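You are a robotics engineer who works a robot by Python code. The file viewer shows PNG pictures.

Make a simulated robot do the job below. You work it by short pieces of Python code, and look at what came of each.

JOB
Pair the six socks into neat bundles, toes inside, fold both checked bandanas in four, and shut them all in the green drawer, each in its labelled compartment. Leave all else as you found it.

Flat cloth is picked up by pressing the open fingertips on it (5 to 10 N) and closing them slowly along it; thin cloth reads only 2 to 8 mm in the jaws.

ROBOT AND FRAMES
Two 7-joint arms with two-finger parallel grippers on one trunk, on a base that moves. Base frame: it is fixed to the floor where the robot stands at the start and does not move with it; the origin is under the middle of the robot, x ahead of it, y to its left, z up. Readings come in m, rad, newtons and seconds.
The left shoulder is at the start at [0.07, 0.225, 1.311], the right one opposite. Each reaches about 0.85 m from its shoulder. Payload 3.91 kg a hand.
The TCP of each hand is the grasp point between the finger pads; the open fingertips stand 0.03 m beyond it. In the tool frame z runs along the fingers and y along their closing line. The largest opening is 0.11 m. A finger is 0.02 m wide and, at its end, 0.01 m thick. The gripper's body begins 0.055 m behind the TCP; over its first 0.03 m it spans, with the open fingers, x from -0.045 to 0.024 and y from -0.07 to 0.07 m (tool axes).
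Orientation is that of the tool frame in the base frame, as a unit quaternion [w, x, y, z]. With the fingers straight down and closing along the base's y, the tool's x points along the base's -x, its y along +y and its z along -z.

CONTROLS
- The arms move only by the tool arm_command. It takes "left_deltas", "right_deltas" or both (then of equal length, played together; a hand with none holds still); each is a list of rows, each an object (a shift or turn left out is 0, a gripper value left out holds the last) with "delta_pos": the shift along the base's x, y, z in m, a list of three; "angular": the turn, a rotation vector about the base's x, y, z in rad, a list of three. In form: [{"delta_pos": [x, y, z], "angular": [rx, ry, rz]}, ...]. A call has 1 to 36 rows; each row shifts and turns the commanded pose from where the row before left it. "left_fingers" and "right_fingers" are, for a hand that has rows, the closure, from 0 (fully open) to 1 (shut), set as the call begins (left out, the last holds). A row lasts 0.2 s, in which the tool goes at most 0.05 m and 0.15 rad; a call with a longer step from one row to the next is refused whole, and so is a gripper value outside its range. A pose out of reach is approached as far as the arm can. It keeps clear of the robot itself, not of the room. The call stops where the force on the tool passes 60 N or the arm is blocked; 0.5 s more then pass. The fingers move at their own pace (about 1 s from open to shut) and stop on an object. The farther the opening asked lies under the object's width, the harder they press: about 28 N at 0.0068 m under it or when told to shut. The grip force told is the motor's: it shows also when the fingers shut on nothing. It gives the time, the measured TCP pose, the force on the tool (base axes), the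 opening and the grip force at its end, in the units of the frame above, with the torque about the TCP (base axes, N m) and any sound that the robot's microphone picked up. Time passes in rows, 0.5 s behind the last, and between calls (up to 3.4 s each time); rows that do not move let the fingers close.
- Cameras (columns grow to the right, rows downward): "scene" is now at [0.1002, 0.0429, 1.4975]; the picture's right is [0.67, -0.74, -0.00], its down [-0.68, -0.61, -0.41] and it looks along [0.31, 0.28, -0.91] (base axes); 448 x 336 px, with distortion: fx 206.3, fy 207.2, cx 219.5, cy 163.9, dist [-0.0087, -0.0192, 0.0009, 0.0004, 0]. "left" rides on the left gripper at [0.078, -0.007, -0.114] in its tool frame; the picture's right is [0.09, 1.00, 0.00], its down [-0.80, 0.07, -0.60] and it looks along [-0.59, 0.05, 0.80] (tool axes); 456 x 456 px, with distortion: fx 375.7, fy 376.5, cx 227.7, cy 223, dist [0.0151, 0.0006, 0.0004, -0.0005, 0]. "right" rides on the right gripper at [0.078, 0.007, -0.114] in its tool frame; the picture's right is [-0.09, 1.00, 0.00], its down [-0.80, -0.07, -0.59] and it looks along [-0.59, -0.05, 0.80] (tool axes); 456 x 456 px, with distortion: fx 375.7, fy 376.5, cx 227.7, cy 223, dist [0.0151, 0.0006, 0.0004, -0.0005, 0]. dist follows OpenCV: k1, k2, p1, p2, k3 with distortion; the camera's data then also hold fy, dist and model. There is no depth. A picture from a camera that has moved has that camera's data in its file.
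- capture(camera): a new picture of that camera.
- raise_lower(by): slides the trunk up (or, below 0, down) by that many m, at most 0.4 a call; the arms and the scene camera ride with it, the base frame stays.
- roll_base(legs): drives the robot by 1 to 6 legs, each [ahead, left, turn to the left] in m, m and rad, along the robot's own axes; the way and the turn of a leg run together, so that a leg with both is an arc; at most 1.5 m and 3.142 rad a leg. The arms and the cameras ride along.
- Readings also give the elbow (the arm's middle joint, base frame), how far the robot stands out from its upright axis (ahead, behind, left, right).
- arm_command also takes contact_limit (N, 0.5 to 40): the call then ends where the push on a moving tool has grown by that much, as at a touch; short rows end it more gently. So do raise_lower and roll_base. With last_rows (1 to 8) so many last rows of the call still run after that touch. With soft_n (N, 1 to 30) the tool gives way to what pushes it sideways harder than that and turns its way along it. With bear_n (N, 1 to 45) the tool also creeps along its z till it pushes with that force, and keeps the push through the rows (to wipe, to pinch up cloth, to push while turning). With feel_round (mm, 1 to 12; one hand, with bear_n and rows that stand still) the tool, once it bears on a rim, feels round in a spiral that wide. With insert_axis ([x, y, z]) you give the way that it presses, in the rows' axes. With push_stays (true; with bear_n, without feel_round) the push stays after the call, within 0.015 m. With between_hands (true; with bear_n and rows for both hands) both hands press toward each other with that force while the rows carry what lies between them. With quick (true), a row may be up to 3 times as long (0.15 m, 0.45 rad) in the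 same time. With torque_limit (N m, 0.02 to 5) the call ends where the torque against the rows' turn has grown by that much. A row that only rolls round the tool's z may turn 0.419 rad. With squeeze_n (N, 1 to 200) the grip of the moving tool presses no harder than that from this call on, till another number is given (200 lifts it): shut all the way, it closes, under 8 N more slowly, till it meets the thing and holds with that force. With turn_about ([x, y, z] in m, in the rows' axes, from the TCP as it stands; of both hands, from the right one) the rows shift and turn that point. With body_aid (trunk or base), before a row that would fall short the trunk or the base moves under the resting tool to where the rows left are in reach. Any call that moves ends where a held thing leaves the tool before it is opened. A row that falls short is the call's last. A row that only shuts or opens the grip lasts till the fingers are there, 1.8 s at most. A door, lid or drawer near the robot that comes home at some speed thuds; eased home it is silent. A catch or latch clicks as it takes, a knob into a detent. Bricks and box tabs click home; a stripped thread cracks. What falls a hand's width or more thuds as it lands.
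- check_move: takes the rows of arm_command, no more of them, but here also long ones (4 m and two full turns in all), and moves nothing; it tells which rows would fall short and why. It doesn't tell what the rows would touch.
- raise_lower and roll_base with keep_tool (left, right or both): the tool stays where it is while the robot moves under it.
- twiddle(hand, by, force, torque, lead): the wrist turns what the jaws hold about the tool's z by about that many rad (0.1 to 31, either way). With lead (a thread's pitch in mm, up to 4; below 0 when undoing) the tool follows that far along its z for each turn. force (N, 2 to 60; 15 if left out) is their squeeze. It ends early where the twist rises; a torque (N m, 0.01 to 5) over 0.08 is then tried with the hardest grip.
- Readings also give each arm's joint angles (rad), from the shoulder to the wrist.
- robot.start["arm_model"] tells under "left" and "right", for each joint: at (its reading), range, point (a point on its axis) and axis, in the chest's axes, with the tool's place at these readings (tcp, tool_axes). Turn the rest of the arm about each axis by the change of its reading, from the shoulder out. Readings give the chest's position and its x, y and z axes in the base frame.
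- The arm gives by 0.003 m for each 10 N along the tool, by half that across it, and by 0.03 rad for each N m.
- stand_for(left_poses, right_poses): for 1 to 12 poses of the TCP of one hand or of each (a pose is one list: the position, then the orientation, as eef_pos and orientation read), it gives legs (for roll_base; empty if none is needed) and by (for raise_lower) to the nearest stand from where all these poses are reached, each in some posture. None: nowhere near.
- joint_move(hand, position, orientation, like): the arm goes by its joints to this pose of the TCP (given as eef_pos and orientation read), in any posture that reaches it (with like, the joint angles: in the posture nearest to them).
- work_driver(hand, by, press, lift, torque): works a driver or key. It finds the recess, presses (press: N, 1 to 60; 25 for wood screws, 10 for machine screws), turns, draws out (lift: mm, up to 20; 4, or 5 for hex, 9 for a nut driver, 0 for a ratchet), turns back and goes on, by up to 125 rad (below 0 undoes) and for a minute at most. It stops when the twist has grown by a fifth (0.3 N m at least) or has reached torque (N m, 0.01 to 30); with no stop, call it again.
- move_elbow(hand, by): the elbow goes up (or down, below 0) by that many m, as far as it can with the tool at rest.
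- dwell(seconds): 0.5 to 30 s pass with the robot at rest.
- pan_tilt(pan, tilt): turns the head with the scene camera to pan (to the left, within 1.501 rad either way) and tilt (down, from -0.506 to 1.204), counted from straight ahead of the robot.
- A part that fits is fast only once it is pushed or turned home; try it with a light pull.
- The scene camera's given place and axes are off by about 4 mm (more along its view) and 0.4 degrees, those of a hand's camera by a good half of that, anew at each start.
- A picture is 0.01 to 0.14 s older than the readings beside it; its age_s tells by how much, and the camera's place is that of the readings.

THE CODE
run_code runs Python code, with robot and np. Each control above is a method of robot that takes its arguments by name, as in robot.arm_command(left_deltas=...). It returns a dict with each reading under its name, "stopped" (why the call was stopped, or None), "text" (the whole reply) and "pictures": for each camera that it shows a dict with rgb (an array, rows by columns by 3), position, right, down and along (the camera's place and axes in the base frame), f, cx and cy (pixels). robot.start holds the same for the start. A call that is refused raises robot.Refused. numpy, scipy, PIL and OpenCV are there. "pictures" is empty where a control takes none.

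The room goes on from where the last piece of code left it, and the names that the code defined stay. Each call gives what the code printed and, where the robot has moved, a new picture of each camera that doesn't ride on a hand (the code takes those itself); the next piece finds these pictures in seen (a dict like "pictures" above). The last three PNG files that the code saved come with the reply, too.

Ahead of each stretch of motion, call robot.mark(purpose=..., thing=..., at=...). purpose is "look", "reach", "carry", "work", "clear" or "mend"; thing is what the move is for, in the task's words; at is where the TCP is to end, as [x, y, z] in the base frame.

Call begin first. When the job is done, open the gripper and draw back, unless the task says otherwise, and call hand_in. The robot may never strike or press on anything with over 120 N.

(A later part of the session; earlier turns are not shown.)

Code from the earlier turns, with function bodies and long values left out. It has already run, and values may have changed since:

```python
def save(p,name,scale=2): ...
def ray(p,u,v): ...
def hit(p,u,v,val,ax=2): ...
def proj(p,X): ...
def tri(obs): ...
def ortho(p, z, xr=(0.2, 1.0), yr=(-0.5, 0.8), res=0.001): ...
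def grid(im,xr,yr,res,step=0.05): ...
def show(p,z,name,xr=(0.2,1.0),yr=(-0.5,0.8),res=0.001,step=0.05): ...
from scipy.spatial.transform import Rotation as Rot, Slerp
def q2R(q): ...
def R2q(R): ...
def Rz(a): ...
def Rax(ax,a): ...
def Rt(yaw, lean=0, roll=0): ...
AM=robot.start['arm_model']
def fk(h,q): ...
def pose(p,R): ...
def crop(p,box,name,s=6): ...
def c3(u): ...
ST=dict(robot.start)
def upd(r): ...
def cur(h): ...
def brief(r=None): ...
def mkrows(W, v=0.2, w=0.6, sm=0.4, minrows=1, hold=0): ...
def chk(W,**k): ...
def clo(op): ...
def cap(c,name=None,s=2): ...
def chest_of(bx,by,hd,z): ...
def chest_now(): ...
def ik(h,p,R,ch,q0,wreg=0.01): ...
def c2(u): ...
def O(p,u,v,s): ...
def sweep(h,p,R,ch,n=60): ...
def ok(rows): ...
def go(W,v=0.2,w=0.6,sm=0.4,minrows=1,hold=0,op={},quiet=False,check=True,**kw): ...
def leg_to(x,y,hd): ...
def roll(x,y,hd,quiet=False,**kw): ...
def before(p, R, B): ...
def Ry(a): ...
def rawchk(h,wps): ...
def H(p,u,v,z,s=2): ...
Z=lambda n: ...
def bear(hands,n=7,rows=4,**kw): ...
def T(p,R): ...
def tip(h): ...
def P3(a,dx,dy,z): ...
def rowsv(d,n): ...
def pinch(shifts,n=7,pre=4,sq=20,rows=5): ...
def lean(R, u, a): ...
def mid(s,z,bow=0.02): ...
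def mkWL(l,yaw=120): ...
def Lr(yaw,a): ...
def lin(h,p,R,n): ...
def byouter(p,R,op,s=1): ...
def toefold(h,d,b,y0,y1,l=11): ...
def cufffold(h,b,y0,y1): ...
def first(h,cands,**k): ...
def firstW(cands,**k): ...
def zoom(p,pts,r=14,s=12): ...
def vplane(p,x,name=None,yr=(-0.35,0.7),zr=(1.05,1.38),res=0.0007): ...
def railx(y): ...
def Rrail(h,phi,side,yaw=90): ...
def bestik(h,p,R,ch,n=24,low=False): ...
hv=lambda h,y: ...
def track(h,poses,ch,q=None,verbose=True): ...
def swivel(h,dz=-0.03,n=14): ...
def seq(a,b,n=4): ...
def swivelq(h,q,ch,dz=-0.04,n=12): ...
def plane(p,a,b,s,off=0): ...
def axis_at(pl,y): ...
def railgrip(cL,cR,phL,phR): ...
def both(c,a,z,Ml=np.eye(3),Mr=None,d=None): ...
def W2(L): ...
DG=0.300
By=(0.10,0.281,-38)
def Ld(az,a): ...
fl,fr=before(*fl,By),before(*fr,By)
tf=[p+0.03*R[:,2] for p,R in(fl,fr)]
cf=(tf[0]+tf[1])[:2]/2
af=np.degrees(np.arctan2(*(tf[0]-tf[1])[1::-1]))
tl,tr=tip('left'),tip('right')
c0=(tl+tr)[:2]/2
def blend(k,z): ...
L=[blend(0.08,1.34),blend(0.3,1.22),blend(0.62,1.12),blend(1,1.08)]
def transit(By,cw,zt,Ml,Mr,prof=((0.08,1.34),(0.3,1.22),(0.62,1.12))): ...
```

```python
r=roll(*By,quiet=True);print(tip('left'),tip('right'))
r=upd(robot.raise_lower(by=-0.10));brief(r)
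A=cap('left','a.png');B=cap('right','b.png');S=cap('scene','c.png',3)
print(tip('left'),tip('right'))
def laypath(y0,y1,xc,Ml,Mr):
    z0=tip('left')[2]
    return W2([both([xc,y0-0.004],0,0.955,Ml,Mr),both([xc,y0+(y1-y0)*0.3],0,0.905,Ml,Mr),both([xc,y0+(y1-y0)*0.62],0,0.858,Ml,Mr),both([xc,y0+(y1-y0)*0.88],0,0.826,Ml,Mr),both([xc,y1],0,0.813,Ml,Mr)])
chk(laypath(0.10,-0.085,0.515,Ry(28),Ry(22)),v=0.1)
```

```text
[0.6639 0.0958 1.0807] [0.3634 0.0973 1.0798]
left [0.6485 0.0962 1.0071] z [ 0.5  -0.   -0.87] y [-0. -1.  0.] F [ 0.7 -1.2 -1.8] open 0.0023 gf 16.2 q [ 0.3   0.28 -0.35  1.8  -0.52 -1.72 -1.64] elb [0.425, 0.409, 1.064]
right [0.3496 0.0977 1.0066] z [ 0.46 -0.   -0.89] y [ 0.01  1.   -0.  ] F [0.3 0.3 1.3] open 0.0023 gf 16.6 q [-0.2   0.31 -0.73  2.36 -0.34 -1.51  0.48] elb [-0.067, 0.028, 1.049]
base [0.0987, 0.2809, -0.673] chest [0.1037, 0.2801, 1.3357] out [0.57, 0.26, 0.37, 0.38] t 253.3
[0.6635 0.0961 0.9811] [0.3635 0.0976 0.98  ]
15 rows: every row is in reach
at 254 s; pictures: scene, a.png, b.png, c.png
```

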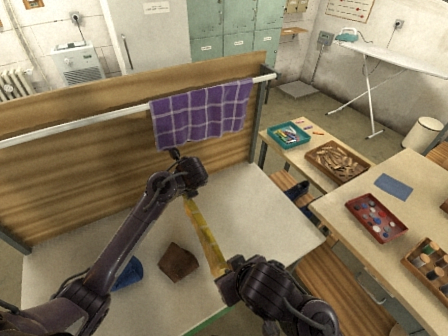

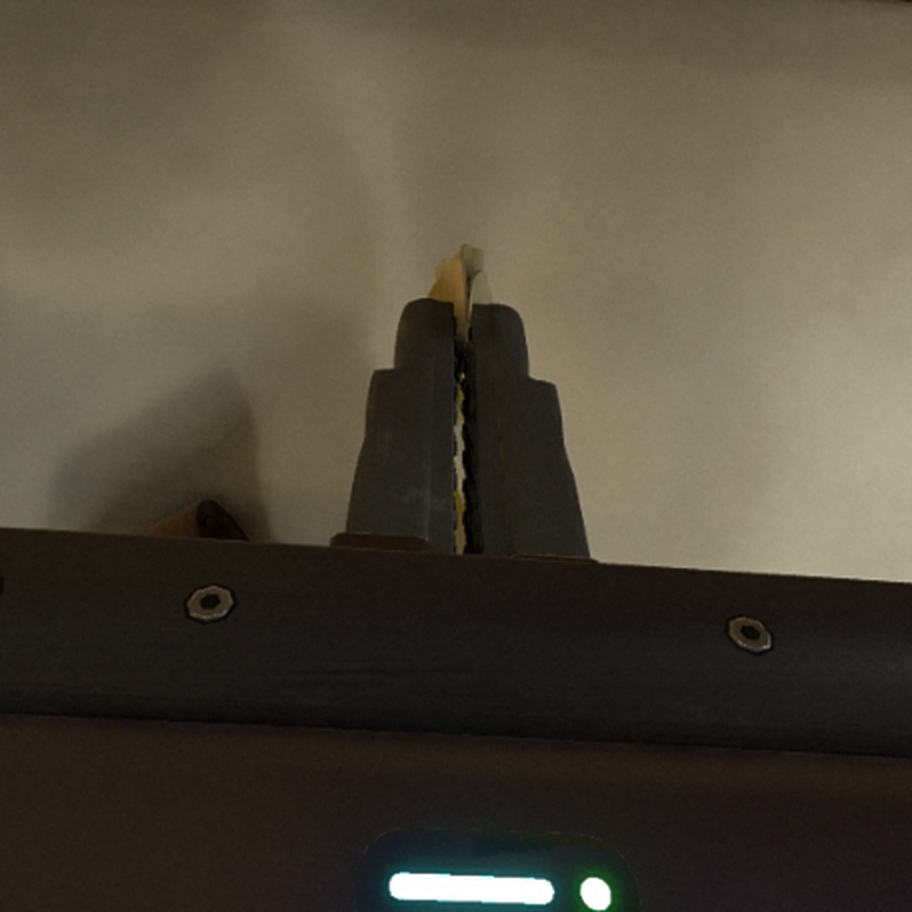

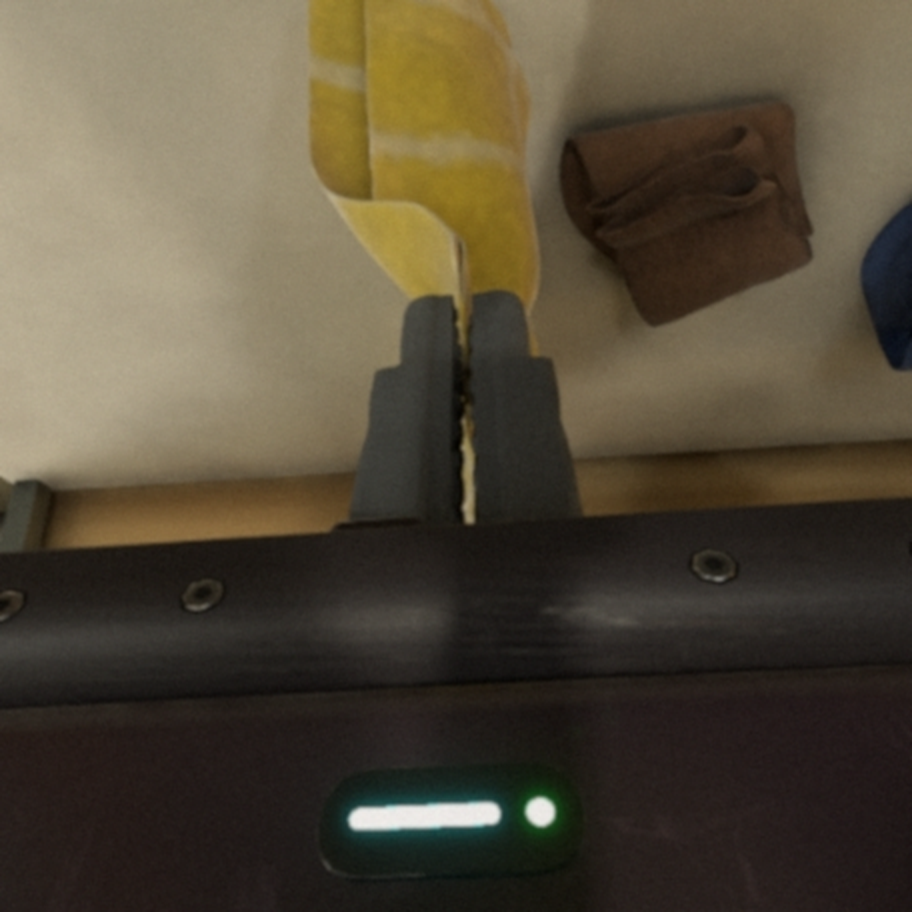

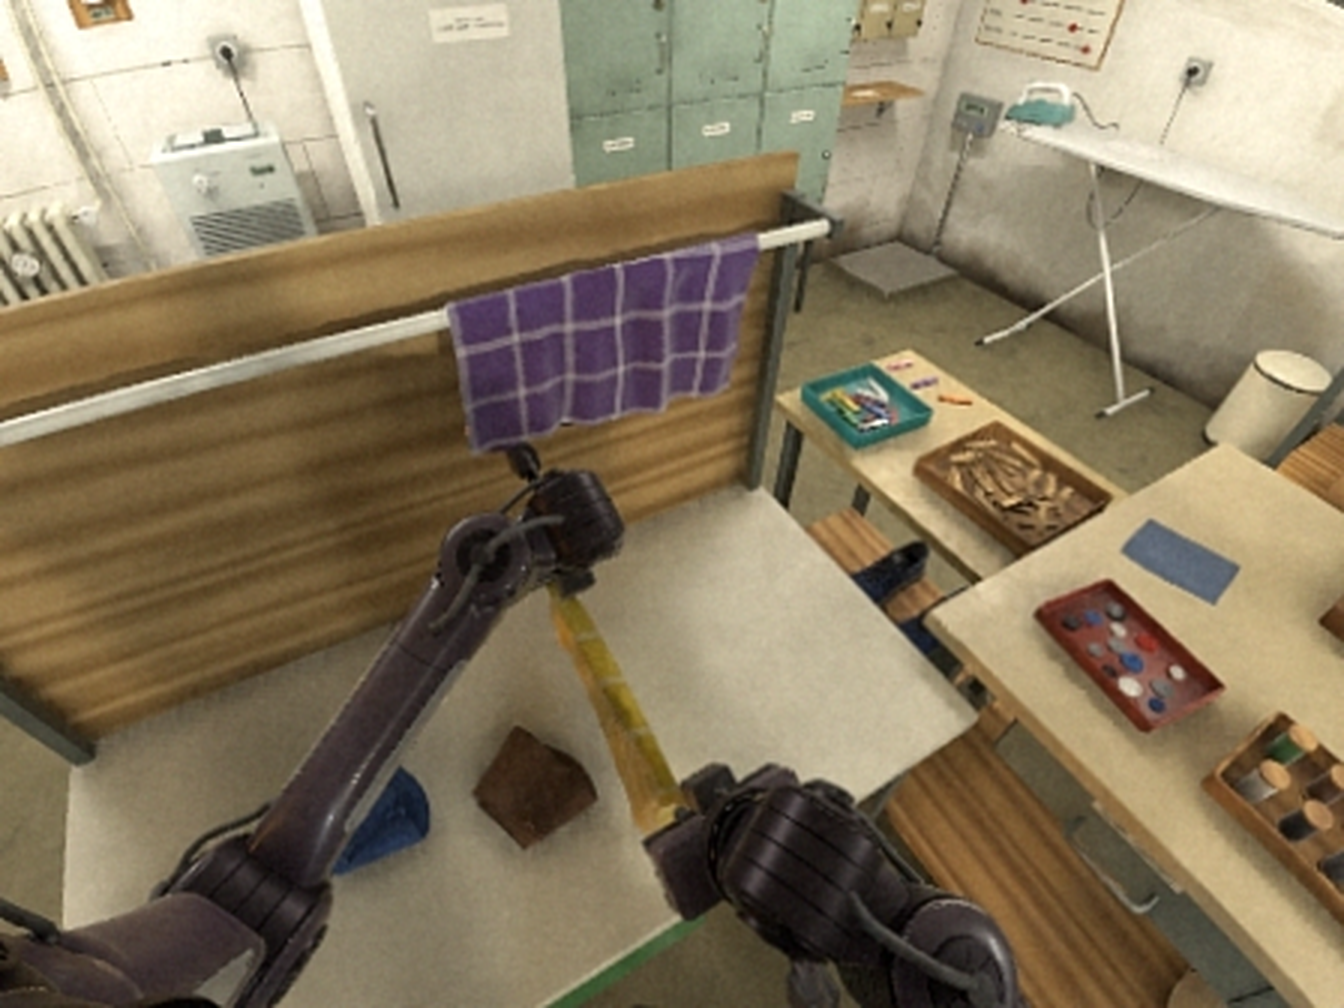

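```python
import inspect
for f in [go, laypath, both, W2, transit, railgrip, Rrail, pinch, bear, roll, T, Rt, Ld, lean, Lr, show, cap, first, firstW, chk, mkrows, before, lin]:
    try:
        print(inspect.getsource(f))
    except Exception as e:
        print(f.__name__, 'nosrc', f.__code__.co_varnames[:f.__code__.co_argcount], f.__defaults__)
p=cap('scene','sc',2)
print(ST.keys())
```

```text
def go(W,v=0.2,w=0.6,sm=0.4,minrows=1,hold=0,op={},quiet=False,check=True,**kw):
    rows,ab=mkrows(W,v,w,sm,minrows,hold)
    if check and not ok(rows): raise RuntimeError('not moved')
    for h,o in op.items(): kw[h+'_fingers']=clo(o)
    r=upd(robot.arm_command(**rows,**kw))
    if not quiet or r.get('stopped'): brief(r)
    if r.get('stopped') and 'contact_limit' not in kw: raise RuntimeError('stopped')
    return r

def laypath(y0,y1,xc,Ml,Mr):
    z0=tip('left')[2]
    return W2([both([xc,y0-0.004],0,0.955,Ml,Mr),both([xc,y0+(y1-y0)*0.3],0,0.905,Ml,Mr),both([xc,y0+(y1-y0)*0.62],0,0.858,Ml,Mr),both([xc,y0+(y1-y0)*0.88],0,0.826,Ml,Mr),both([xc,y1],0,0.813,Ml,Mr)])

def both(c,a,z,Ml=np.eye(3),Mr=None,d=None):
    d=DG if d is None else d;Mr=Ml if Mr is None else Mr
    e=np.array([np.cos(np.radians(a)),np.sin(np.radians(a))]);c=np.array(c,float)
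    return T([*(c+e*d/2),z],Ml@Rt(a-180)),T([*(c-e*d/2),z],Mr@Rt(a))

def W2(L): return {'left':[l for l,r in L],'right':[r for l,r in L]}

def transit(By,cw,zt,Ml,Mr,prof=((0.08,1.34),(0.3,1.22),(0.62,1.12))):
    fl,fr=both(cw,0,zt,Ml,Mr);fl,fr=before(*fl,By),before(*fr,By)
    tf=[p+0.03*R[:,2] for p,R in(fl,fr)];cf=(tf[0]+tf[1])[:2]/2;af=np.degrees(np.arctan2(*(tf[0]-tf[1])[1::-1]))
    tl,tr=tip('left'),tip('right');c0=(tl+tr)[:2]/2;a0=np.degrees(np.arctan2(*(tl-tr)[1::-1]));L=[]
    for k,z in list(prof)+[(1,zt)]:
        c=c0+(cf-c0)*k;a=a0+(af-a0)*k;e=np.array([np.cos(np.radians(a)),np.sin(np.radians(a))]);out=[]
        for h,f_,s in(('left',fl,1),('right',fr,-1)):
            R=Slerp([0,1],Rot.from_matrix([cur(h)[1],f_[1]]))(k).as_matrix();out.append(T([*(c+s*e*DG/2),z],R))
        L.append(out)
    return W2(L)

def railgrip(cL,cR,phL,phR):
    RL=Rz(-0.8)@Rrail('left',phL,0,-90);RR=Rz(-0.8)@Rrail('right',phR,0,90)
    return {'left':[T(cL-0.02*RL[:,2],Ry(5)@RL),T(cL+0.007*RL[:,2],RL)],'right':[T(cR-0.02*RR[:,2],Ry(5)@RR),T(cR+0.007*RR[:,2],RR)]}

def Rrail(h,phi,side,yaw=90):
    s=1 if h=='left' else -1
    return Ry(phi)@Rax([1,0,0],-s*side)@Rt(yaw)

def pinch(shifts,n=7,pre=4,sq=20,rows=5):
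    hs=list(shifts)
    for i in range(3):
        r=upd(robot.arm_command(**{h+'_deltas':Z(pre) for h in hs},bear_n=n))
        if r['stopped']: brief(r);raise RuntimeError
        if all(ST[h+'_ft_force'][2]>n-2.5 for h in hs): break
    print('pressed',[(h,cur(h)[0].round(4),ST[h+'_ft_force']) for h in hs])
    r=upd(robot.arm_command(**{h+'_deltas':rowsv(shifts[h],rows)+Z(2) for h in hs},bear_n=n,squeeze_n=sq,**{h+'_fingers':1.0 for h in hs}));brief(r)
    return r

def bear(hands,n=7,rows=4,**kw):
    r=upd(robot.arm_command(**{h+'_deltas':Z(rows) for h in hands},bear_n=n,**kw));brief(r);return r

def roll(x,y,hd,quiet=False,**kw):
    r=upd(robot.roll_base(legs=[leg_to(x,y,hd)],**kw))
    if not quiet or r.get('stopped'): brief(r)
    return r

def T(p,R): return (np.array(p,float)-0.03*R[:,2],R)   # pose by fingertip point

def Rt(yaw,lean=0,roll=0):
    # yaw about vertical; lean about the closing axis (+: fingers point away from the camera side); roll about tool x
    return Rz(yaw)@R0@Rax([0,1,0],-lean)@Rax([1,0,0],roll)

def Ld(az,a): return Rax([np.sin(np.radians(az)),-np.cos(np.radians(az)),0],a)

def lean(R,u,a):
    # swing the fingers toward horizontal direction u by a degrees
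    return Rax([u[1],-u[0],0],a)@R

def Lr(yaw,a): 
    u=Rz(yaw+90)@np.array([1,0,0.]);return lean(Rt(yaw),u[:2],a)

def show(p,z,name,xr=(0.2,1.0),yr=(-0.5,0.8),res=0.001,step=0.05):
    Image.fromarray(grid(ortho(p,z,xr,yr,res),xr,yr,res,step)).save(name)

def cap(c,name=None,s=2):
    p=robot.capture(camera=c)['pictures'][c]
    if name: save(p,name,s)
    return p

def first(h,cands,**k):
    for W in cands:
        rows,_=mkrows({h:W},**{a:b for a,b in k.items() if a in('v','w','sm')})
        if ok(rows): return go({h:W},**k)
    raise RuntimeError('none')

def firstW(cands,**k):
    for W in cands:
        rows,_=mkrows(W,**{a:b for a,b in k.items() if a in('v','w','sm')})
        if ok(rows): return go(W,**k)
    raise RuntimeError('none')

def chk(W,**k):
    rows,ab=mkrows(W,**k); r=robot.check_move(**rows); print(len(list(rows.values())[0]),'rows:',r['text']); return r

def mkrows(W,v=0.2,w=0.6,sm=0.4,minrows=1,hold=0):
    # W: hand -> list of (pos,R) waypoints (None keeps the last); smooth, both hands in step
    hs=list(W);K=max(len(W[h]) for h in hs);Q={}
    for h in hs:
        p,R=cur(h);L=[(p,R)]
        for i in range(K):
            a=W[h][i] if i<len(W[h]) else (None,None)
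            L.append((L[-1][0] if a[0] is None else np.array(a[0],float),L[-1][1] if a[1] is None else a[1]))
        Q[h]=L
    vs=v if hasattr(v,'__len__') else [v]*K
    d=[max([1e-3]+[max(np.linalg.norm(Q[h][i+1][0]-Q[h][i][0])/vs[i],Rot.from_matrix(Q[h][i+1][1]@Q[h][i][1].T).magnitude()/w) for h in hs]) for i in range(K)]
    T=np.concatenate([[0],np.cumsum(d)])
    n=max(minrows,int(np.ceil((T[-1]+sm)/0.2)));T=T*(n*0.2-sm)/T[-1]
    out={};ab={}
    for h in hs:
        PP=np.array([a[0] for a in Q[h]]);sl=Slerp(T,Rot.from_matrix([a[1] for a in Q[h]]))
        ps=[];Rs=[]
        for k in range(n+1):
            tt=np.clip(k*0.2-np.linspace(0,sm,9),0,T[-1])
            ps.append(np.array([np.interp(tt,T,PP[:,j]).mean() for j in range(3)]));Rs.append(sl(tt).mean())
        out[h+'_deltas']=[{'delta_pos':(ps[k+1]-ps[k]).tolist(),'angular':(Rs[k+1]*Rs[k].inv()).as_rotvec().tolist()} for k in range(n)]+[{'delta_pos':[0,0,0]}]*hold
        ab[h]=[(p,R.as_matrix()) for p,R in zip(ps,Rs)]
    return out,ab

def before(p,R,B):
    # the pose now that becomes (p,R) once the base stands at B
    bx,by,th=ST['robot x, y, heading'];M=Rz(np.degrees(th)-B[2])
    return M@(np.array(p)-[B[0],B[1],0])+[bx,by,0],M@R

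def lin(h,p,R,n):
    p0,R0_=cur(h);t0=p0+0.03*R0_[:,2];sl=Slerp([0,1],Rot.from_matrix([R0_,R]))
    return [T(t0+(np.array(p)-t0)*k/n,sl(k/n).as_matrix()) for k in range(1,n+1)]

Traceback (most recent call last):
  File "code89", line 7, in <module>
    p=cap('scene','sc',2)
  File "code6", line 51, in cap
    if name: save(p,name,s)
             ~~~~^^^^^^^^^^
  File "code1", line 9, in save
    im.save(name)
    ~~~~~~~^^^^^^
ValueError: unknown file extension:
at 254 s; pictures: none, as the robot has not moved
```

```python
p=cap('scene','sc.png',2)
pl=cap('left','l.png',1.5);pr=cap('right','r.png',1.5)
print(tip('left'),tip('right'))
```

```text
Traceback (most recent call last):
  File "code90", line 2, in <module>
    pl=cap('left','l.png',1.5);pr=cap('right','r.png',1.5)
  File "code6", line 51, in cap
    if name: save(p,name,s)
             ~~~~^^^^^^^^^^
  File "code1", line 8, in save
    im=im.resize((im.width*scale,im.height*scale),Image.LANCZOS)
TypeError: 'float' object cannot be interpreted as an integer
at 254 s; pictures: sc.png
```

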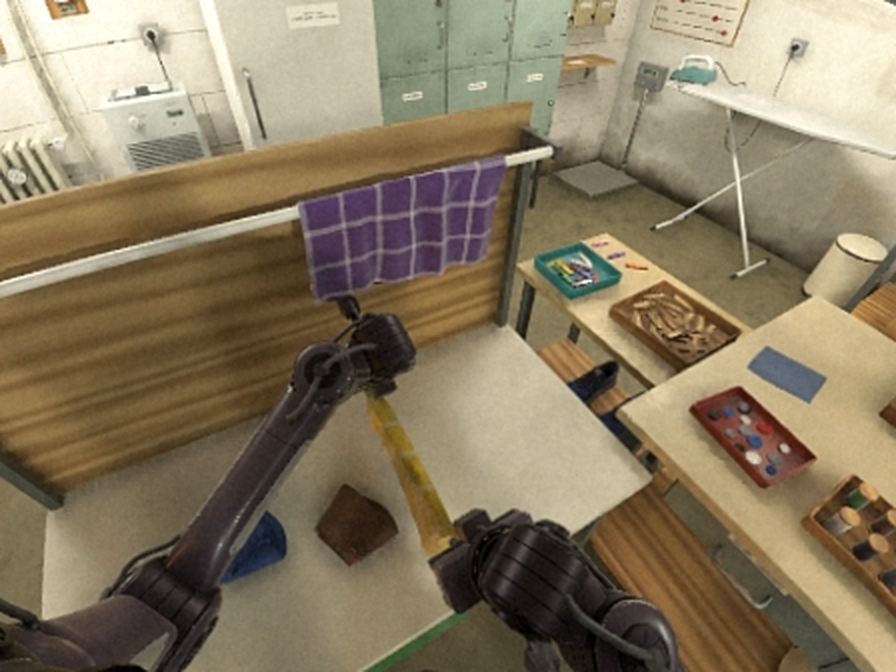

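```python
robot.mark(purpose='carry',thing='yellow bandana',at=[0.515,-0.085,0.84])
r=go(laypath(0.10,-0.085,0.515,Ry(28),Ry(22)),v=0.1)
p=cap('scene','sc.png',2)
pl=cap('left','l.png',2);pr=cap('right','r.png',2)
print(tip('left'),tip('right'))
```

```text
> left joints allow a turn about the tool's z of: [1.745, -1.047]
  > right joints allow a turn about the tool's z of: [0.524, -4.887]
left [ 0.6508 -0.0869  0.8393] z [ 0.47  0.   -0.88] y [-0. -1. -0.] F [1.3 1.4 1.9] open 0.0023 gf 17.1 q [ 0.88 -0.16 -0.92  0.43 -0.2  -1.07 -1.51] elb [0.439, 0.22, 1.157]
right [ 0.353  -0.0857  0.8408] z [ 0.38 -0.   -0.93] y [-0.  1. -0.] F [0.  3.  2.7] open 0.0023 gf 16.9 q [-0.23  0.   -0.01  1.79 -0.64 -1.18 -0.02] elb [-0.022, 0.092, 1.039]
base [0.0987, 0.281, -0.673] chest [0.1036, 0.2786, 1.3357] out [0.69, 0.26, 0.29, 0.28] t 257.6
[ 0.6649 -0.0869  0.8128] [ 0.3644 -0.0857  0.813 ]
at 258 s; pictures: scene, sc.png, l.png, r.png
```

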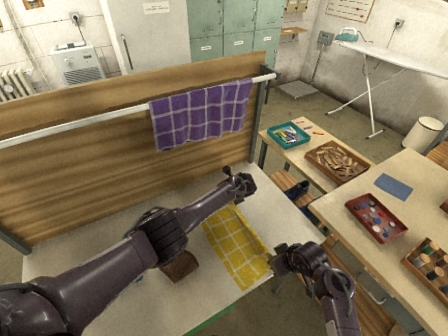

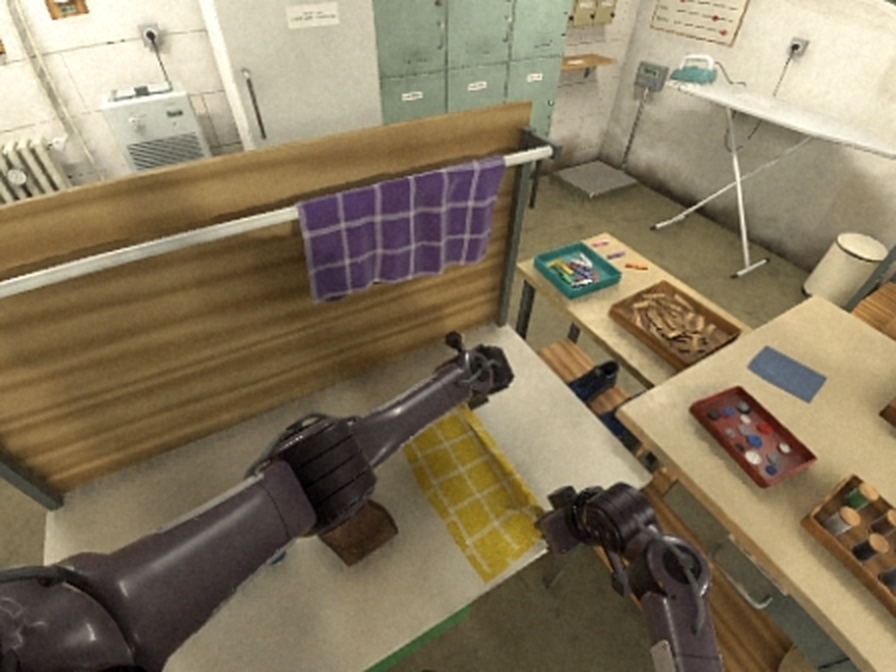

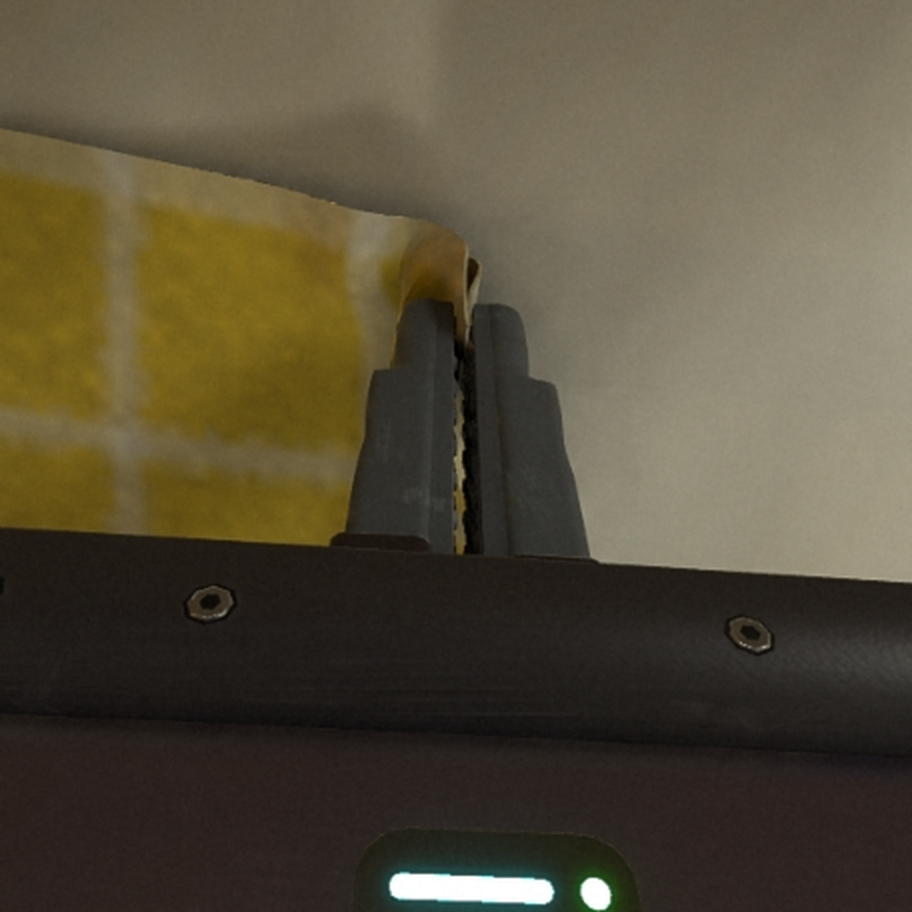

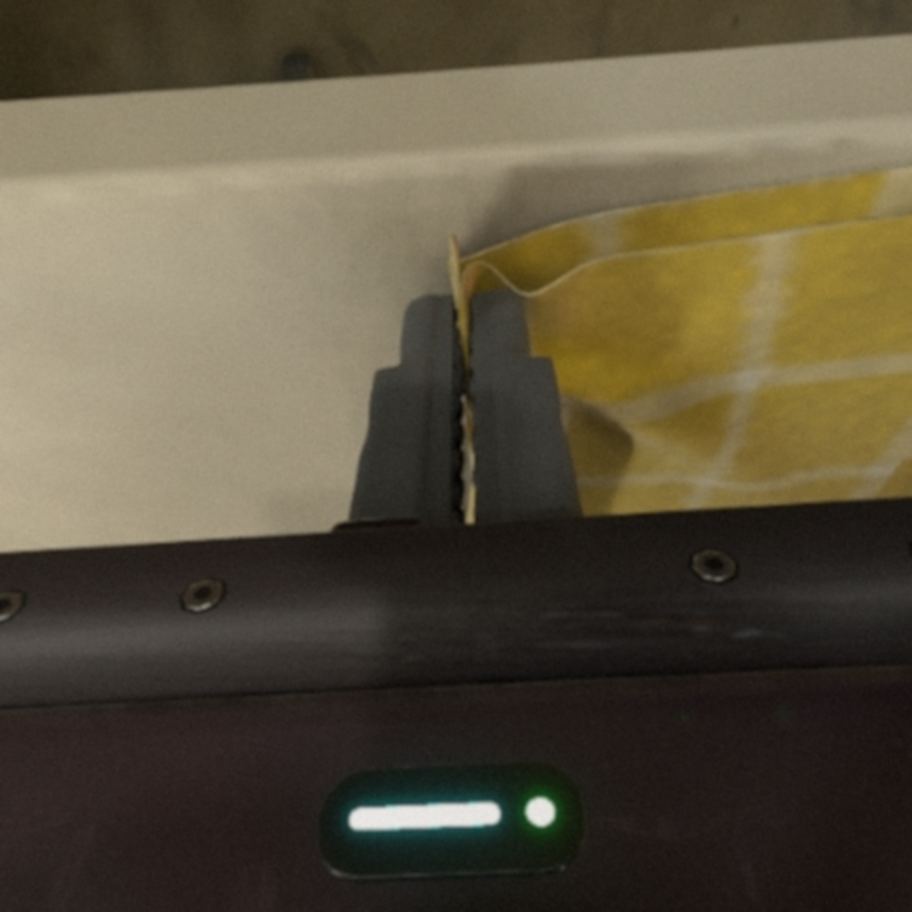

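```python
show(p,0.803,'top.png',xr=(0.25,0.8),yr=(-0.25,0.3),res=0.0006)
crop(p,(180,180,300,310),'c.png',7)
```

```text
at 258 s; pictures: top.png, c.png
```

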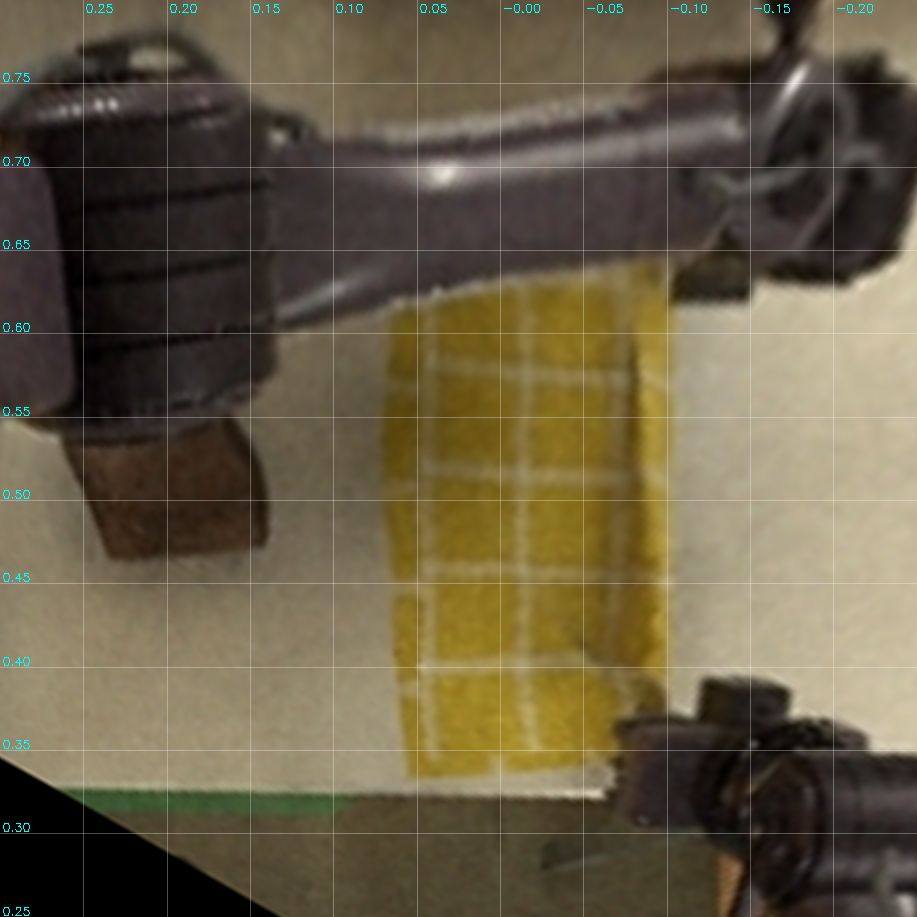

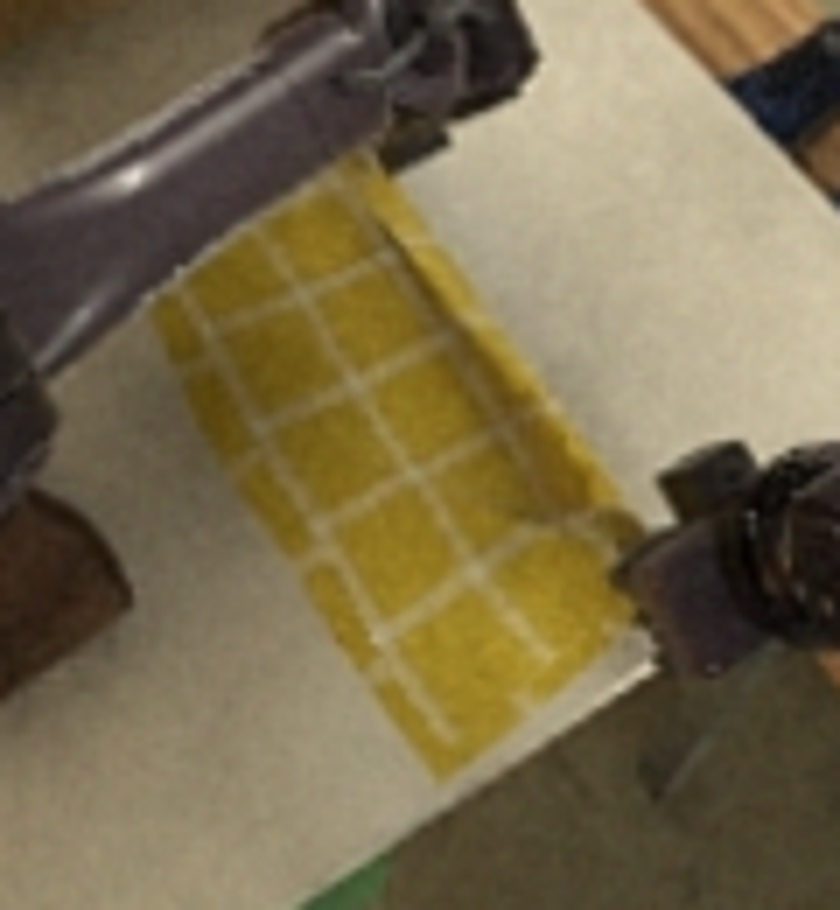

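```python
tl,tr=tip('left'),tip('right');RL,RR=cur('left')[1],cur('right')[1]
robot.mark(purpose='clear',thing='yellow bandana',at=[0.5,-0.05,0.95])
W={'left':[T(tl+[0,0.001,0],RL),T(tl+[0,0.006,0.004],RL),T(tl+[-0.005,0.012,0.03],RL),T(tl+[-0.025,0.05,0.11],RL)],
   'right':[T(tr+[0,0.001,0],RR),T(tr+[0,0.006,0.004],RR),T(tr+[0,0.012,0.03],RR),T(tr+[0.0,0.03,0.11],RR)]}
r=go(W,v=[0.002,0.02,0.08,0.15],op={'left':0.045,'right':0.045})
p=cap('scene')
pl=cap('left','l.png',2);pr=cap('right','r.png',2)
show(p,0.803,'top.png',xr=(0.25,0.8),yr=(-0.25,0.3),res=0.0006)
```

```text
> left joints allow a turn about the tool's z of: [3.491, -3.665]
  > right joints allow a turn about the tool's z of: [1.396, -4.887]
left [ 0.6262 -0.0352  0.9484] z [ 0.47  0.01 -0.88] y [-0.   -1.   -0.01] F [ 0.1 -0.9 -1.3] open 0.0447 gf 0.1 q [ 0.63  0.12 -0.71  1.26 -0.44 -1.56 -1.43] elb [0.457, 0.314, 1.104]
right [ 0.3542 -0.0559  0.9505] z [ 0.37  0.   -0.93] y [0. 1. 0.] F [-0.4 -1.1 -0.6] open 0.0455 gf 0.1 q [ 0.68  0.84 -1.07  2.06 -1.18 -0.7   1.72] elb [-0.006, -0.192, 1.177]
base [0.0987, 0.2809, -0.673] chest [0.1043, 0.2776, 1.3365] out [0.65, 0.26, 0.32, 0.51] t 263.6
at 264 s; pictures: scene, l.png, r.png, top.png
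```

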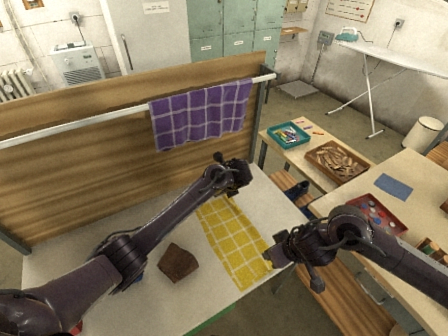

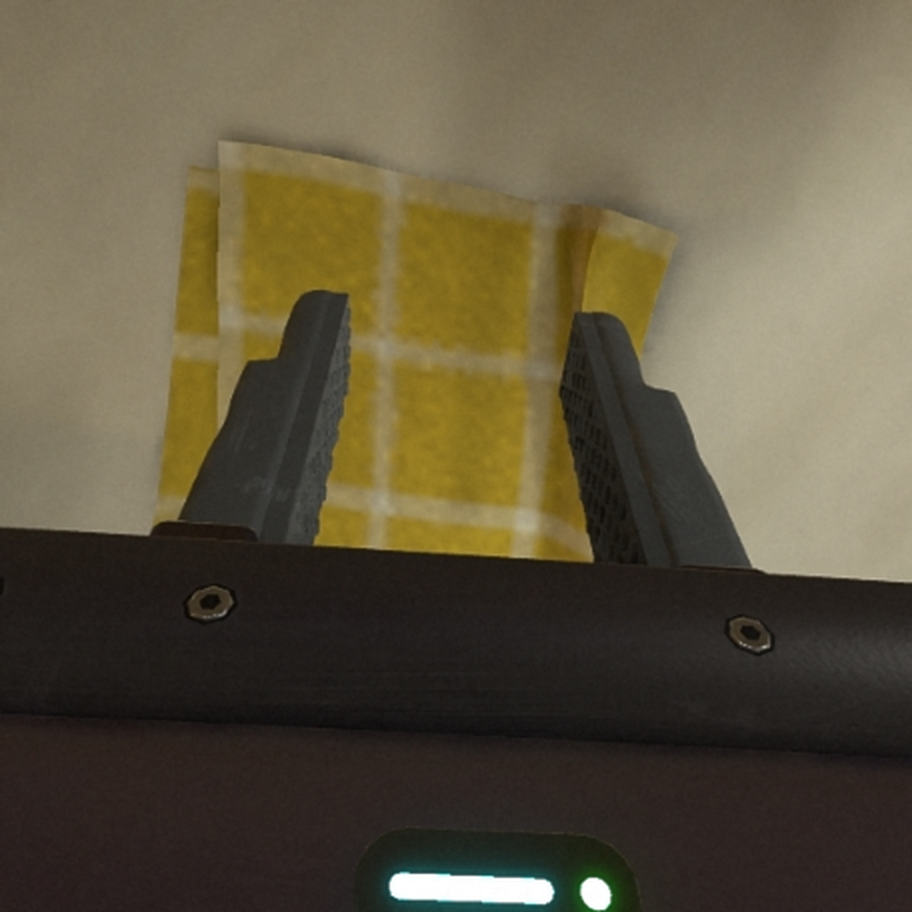

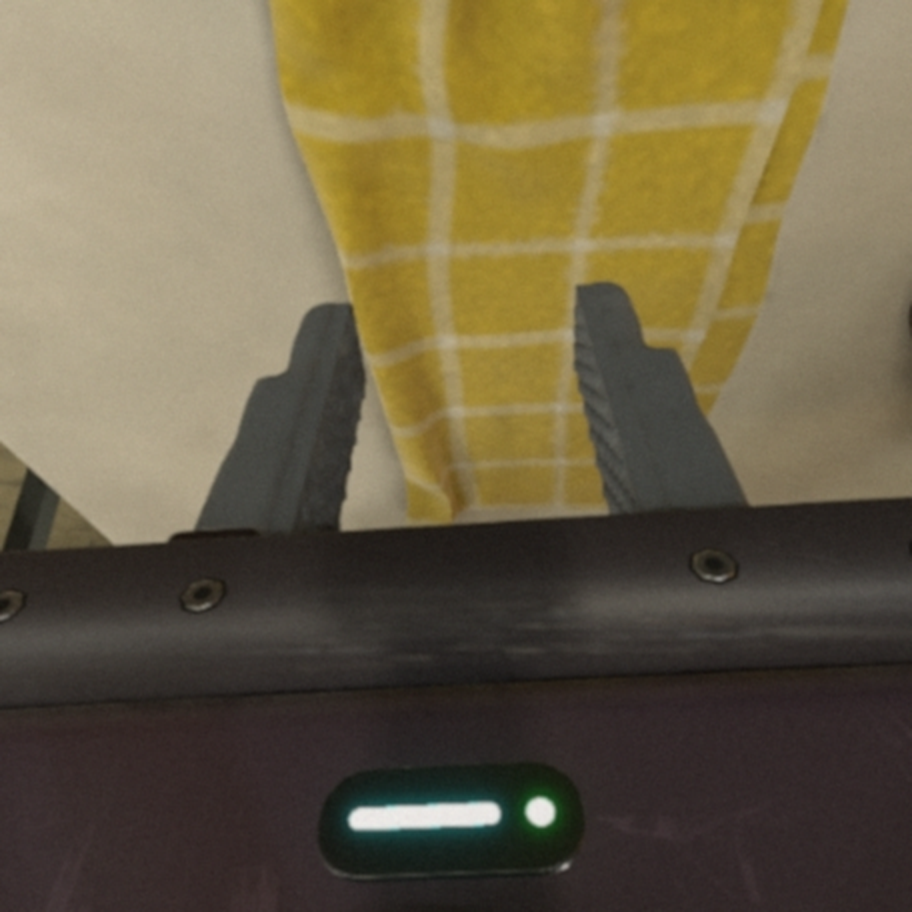

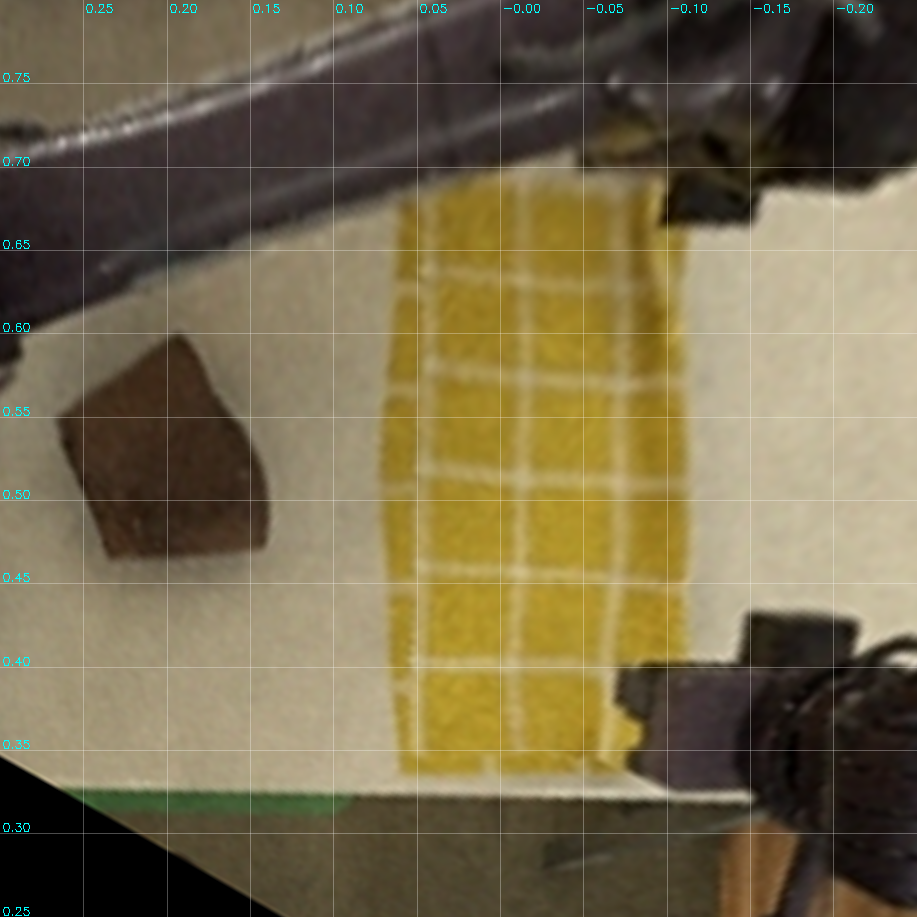

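```python
show(pl,0.804,'tl.png',xr=(0.55,0.75),yr=(-0.15,0.11),res=0.0003,step=0.02)
show(pr,0.804,'tr.png',xr=(0.3,0.72),yr=(-0.15,0.11),res=0.0005,step=0.02)
for n,uv in dict(topcorner=(219,141),botcorner=(189,166),fold=(678,236),ridge=(605,208),mid=(395,172),b=(545,202)).items(): print(n,H(pl,*uv,0.804).round(4))
```

```text
topcorner [0.7017 0.0492 0.804 ]
botcorner [0.6924 0.0594 0.804 ]
fold [ 0.683  -0.1175  0.804 ]
ridge [ 0.6907 -0.0896  0.804 ]
mid [ 0.6967 -0.0129  0.804 ]
b [ 0.6909 -0.0676  0.804 ]
at 264 s; pictures: tl.png, tr.png
```

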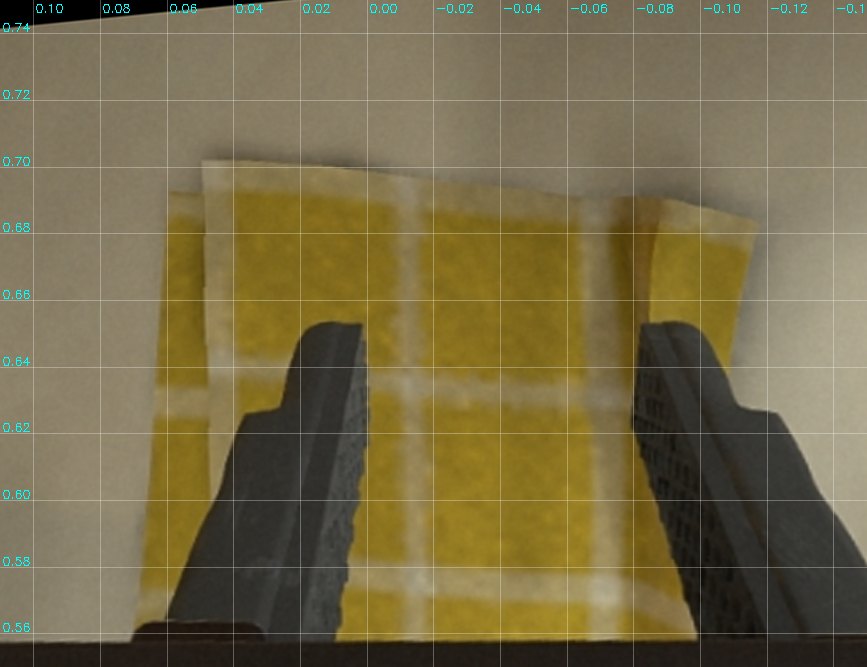

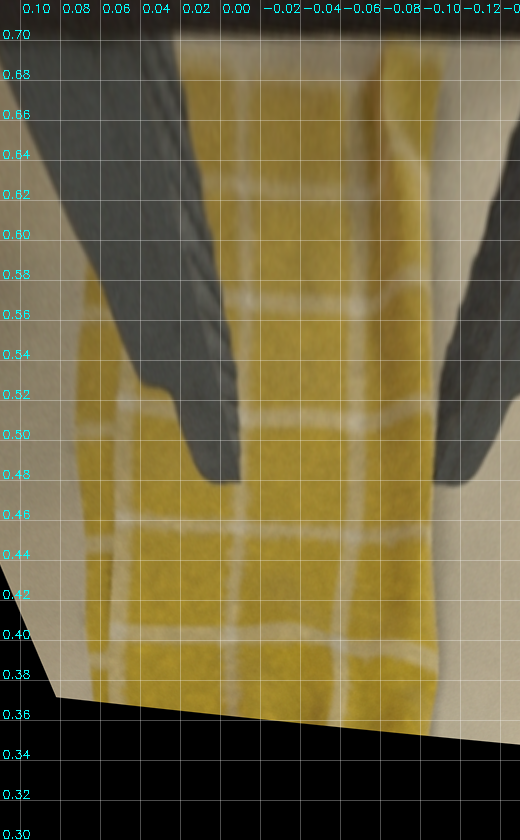

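```python
for bx in (0.04,0.08):
  ch=chest_of(bx,-0.02,0,1.336)
  for h,y,yaw in(('left',0.03,-90),('right',-0.097,90)):
    for x in (0.675,0.355):
        P,R=T([x,y,0.803],Rt(yaw))
        lo,hi=np.array(AM[h]['range']).T
        q,e,a,pts=ik(h,P,R,ch,np.array(ST[h+'_joint angles']),0.002)
        print(bx,h,x,q.round(2),round(e,4),round(a,1),round(np.minimum(q-lo,hi-q).min(),2),pts[3].round(3),pts[5].round(3),pts[6].round(3))
print(AM['left']['range'],AM['right']['range'])
crop(p,(130,60,280,170),'c.png',6)
```

```text
0.04 left 0.675 [ 0.99 -0.26 -0.16  0.12  0.   -1.12 -1.27] 0.0031 0.7 0.09 [0.367 0.126 1.195] [0.67  0.032 1.024] [0.671 0.031 0.969]
0.04 left 0.355 [-0.23  0.16 -0.61  1.85 -0.01 -1.57 -0.93] 0.0 0.0 0.43 [0.064 0.241 1.043] [0.355 0.03  1.023] [0.355 0.03  0.968]
0.04 right 0.675 [ 0.98 -0.18 -0.23  0.16 -0.22 -1.14 -1.09] 0.0 0.0 0.13 [ 0.369 -0.186  1.188] [ 0.675 -0.097  1.023] [ 0.675 -0.097  0.968]
0.04 right 0.355 [ 0.72  0.53 -1.42  1.75 -1.35 -0.76  1.08] 0.0 0.0 0.11 [ 0.293 -0.38   1.136] [ 0.355 -0.097  1.023] [ 0.355 -0.097  0.968]
0.08 left 0.675 [ 0.65 -0.18 -0.27  0.7  -0.15 -1.37 -1.11] 0.0 0.0 0.23 [0.347 0.148 1.114] [0.675 0.03  1.023] [0.675 0.03  0.968]
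0.08 left 0.355 [-0.3   0.25 -0.69  1.93  0.02 -1.55 -0.87] 0.0 0.0 0.46 [0.084 0.266 1.051] [0.355 0.03  1.023] [0.355 0.03  0.968]
0.08 right 0.675 [ 0.99 -0.06 -0.8   0.29 -1.04 -0.83 -0.13] 0.0 0.0 0.26 [ 0.412 -0.213  1.186] [ 0.675 -0.097  1.023] [ 0.675 -0.097  0.968]
0.08 right 0.355 [ 0.66  0.56 -1.45  1.85 -1.36 -0.83  1.15] 0.0 0.0 0.11 [ 0.32  -0.386  1.129] [ 0.355 -0.097  1.023] [ 0.355 -0.097  0.968]
[[-1.15192, 2.96706], [-0.40143, 2.56563], [-2.56563, 2.56563], [0.03491, 2.51327], [-1.46608, 1.46608], [-2.00713, 2.00713], [-3.00197, 3.00197]] [[-1.15192, 2.96706], [-0.40143, 2.56563], [-2.56563, 2.56563], [0.03491, 2.51327], [-1.46608, 1.46608], [-2.00713, 2.00713], [-3.00197, 3.00197]]
at 264 s; pictures: c.png
```

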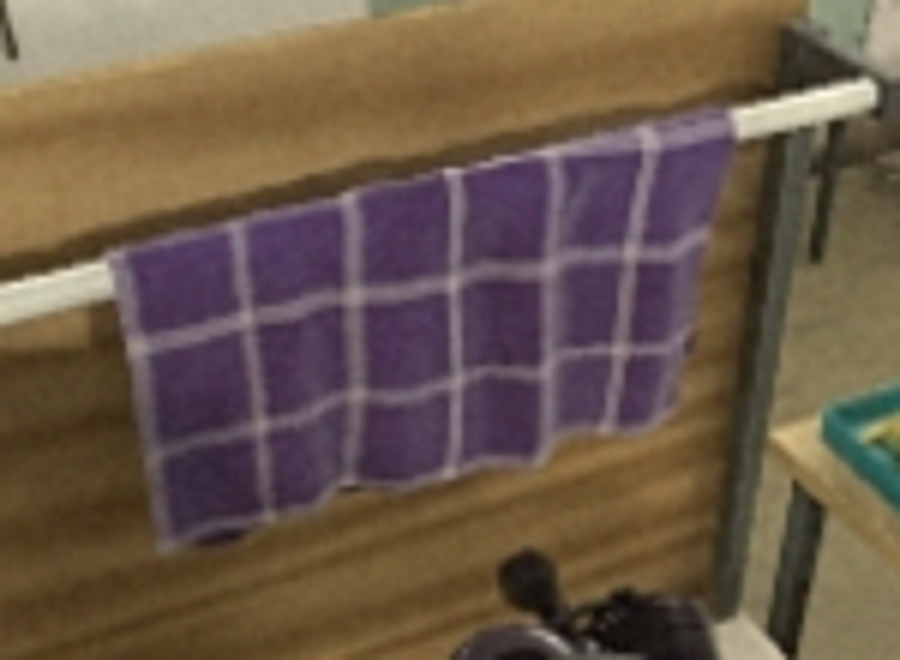

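```python
def arc(B,n=8):
    a,l,t=leg_to(*B);bx,by,th=ST['robot x, y, heading'];out=[]
    for k in np.linspace(0,1,n+1):
        ss=np.linspace(0,k,50);ang=th+t*ss
        out.append((bx+np.mean(a*np.cos(ang)-l*np.sin(ang))*k,by+np.mean(a*np.sin(ang)+l*np.cos(ang))*k,np.degrees(th+t*k)))
    return out
def ride(P,Bk):
    bx,by,th=ST['robot x, y, heading'];return Rz(Bk[2]-np.degrees(th))@(np.array(P)-[bx,by,0])+[Bk[0],Bk[1],0]
for Bk in arc((0.09,-0.02,0)):
    print(np.round(Bk,3),ride(pl['position'],Bk).round(3),ride(tip('left'),Bk).round(3),ride(tip('right'),Bk).round(3))
```

```text
[  0.099   0.281 -38.56 ] [ 0.641 -0.029  1.085] [ 0.64  -0.035  0.922] [ 0.365 -0.056  0.923]
[  0.087   0.245 -33.74 ] [ 0.653 -0.018  1.085] [ 0.653 -0.025  0.922] [ 0.381 -0.069  0.923]
[  0.077   0.207 -28.92 ] [ 0.664 -0.007  1.085] [ 0.664 -0.013  0.922] [ 0.397 -0.08   0.923]
[  0.072   0.169 -24.1  ] [0.674 0.005 1.085] [ 0.675 -0.001  0.922] [ 0.414 -0.09   0.923]
[  0.069   0.131 -19.28 ] [0.683 0.018 1.085] [0.684 0.012 0.922] [ 0.432 -0.099  0.923]
[  0.069   0.093 -14.46 ] [0.691 0.032 1.085] [0.693 0.026 0.922] [ 0.45  -0.106  0.923]
[ 0.073  0.055 -9.64 ] [0.697 0.046 1.085] [0.7   0.04  0.922] [ 0.469 -0.111  0.923]
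[ 0.08   0.017 -4.82 ] [0.703 0.061 1.085] [0.706 0.055 0.922] [ 0.489 -0.115  0.923]
[ 0.09 -0.02  0.  ] [0.707 0.076 1.085] [0.71  0.071 0.922] [ 0.508 -0.117  0.923]
at 264 s; pictures: none, as the robot has not moved
```

```python
B2=(0.09,-0.02,0)
fl=before(*T([0.655,0.032,0.86],Rz(-3)@Rt(-90)),B2);fr=before(*T([0.648,-0.10,0.86],Rz(-3)@Rt(90)),B2)
print(fl[0],fr[0])
W={'left':[fl],'right':[fr]}
r=chk(W,v=0.15)
```

```text
[ 0.5729 -0.0306  0.89  ] [ 0.4852 -0.1295  0.89  ]
11 rows: every row is in reach
at 264 s; pictures: scene
```

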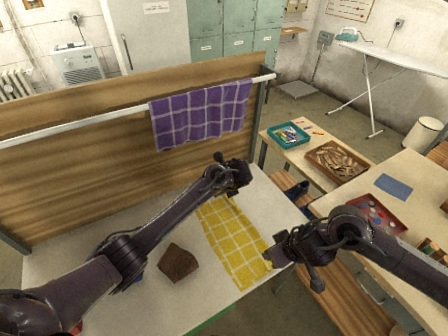

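```python
robot.mark(purpose='reach',thing='yellow bandana, far edge',at=[0.67,-0.03,0.86])
r=go(W,v=0.15,op={'left':0.05,'right':0.05})
r=roll(*B2)
p=cap('scene','sc.png',2);pl=cap('left','l.png',2);pr=cap('right','r.png',2)
print(tip('left'),tip('right'))
```

```text
> left joints allow a turn about the tool's z of: [4.189, -0.873]
  > right joints allow a turn about the tool's z of: [5.061, -4.363]
left [ 0.5732 -0.0303  0.89  ] z [ 0. -0. -1.] y [ 0.75 -0.66  0.01] F [ 1.5 -0.9 -0.8] open 0.0497 gf 0.1 q [ 0.47 -0.15 -0.28  1.14 -0.15 -1.62 -1.14] elb [0.381, 0.281, 1.081]
right [ 0.4855 -0.1293  0.8902] z [ 0. -0. -1.] y [-0.75  0.66 -0.  ] F [-1.7  1.6  1.2] open 0.0504 gf 0.1 q [ 1.18  0.22 -1.48  0.92 -1.33 -0.31  0.7 ] elb [0.203, -0.144, 1.224]
base [0.0987, 0.2809, -0.673] chest [0.1056, 0.2775, 1.336] out [0.63, 0.26, 0.29, 0.34] t 266.5
left [0.6544 0.0259 0.8905] z [ 0.01 -0.   -1.  ] y [ 1.   -0.06  0.01] F [ 1.5 -1.2 -1.3] open 0.0497 gf 0.1 q [ 0.46 -0.15 -0.28  1.14 -0.16 -1.62 -1.14] elb [0.312, 0.152, 1.08]
right [ 0.6458 -0.1063  0.8906] z [ 0. -0. -1.] y [-1.    0.06 -0.  ] F [-0.5 -0.3  0.5] open 0.0504 gf 0.2 q [ 1.18  0.22 -1.48  0.93 -1.33 -0.31  0.71] elb [0.434, -0.293, 1.223]
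base [0.0868, -0.0211, -0.007] chest [0.0963, -0.0196, 1.336] out [0.63, 0.26, 0.29, 0.34] t 268.9
[0.6546 0.0259 0.8605] [ 0.6459 -0.1063  0.8606]
at 269 s; pictures: scene, sc.png, l.png, r.png
```

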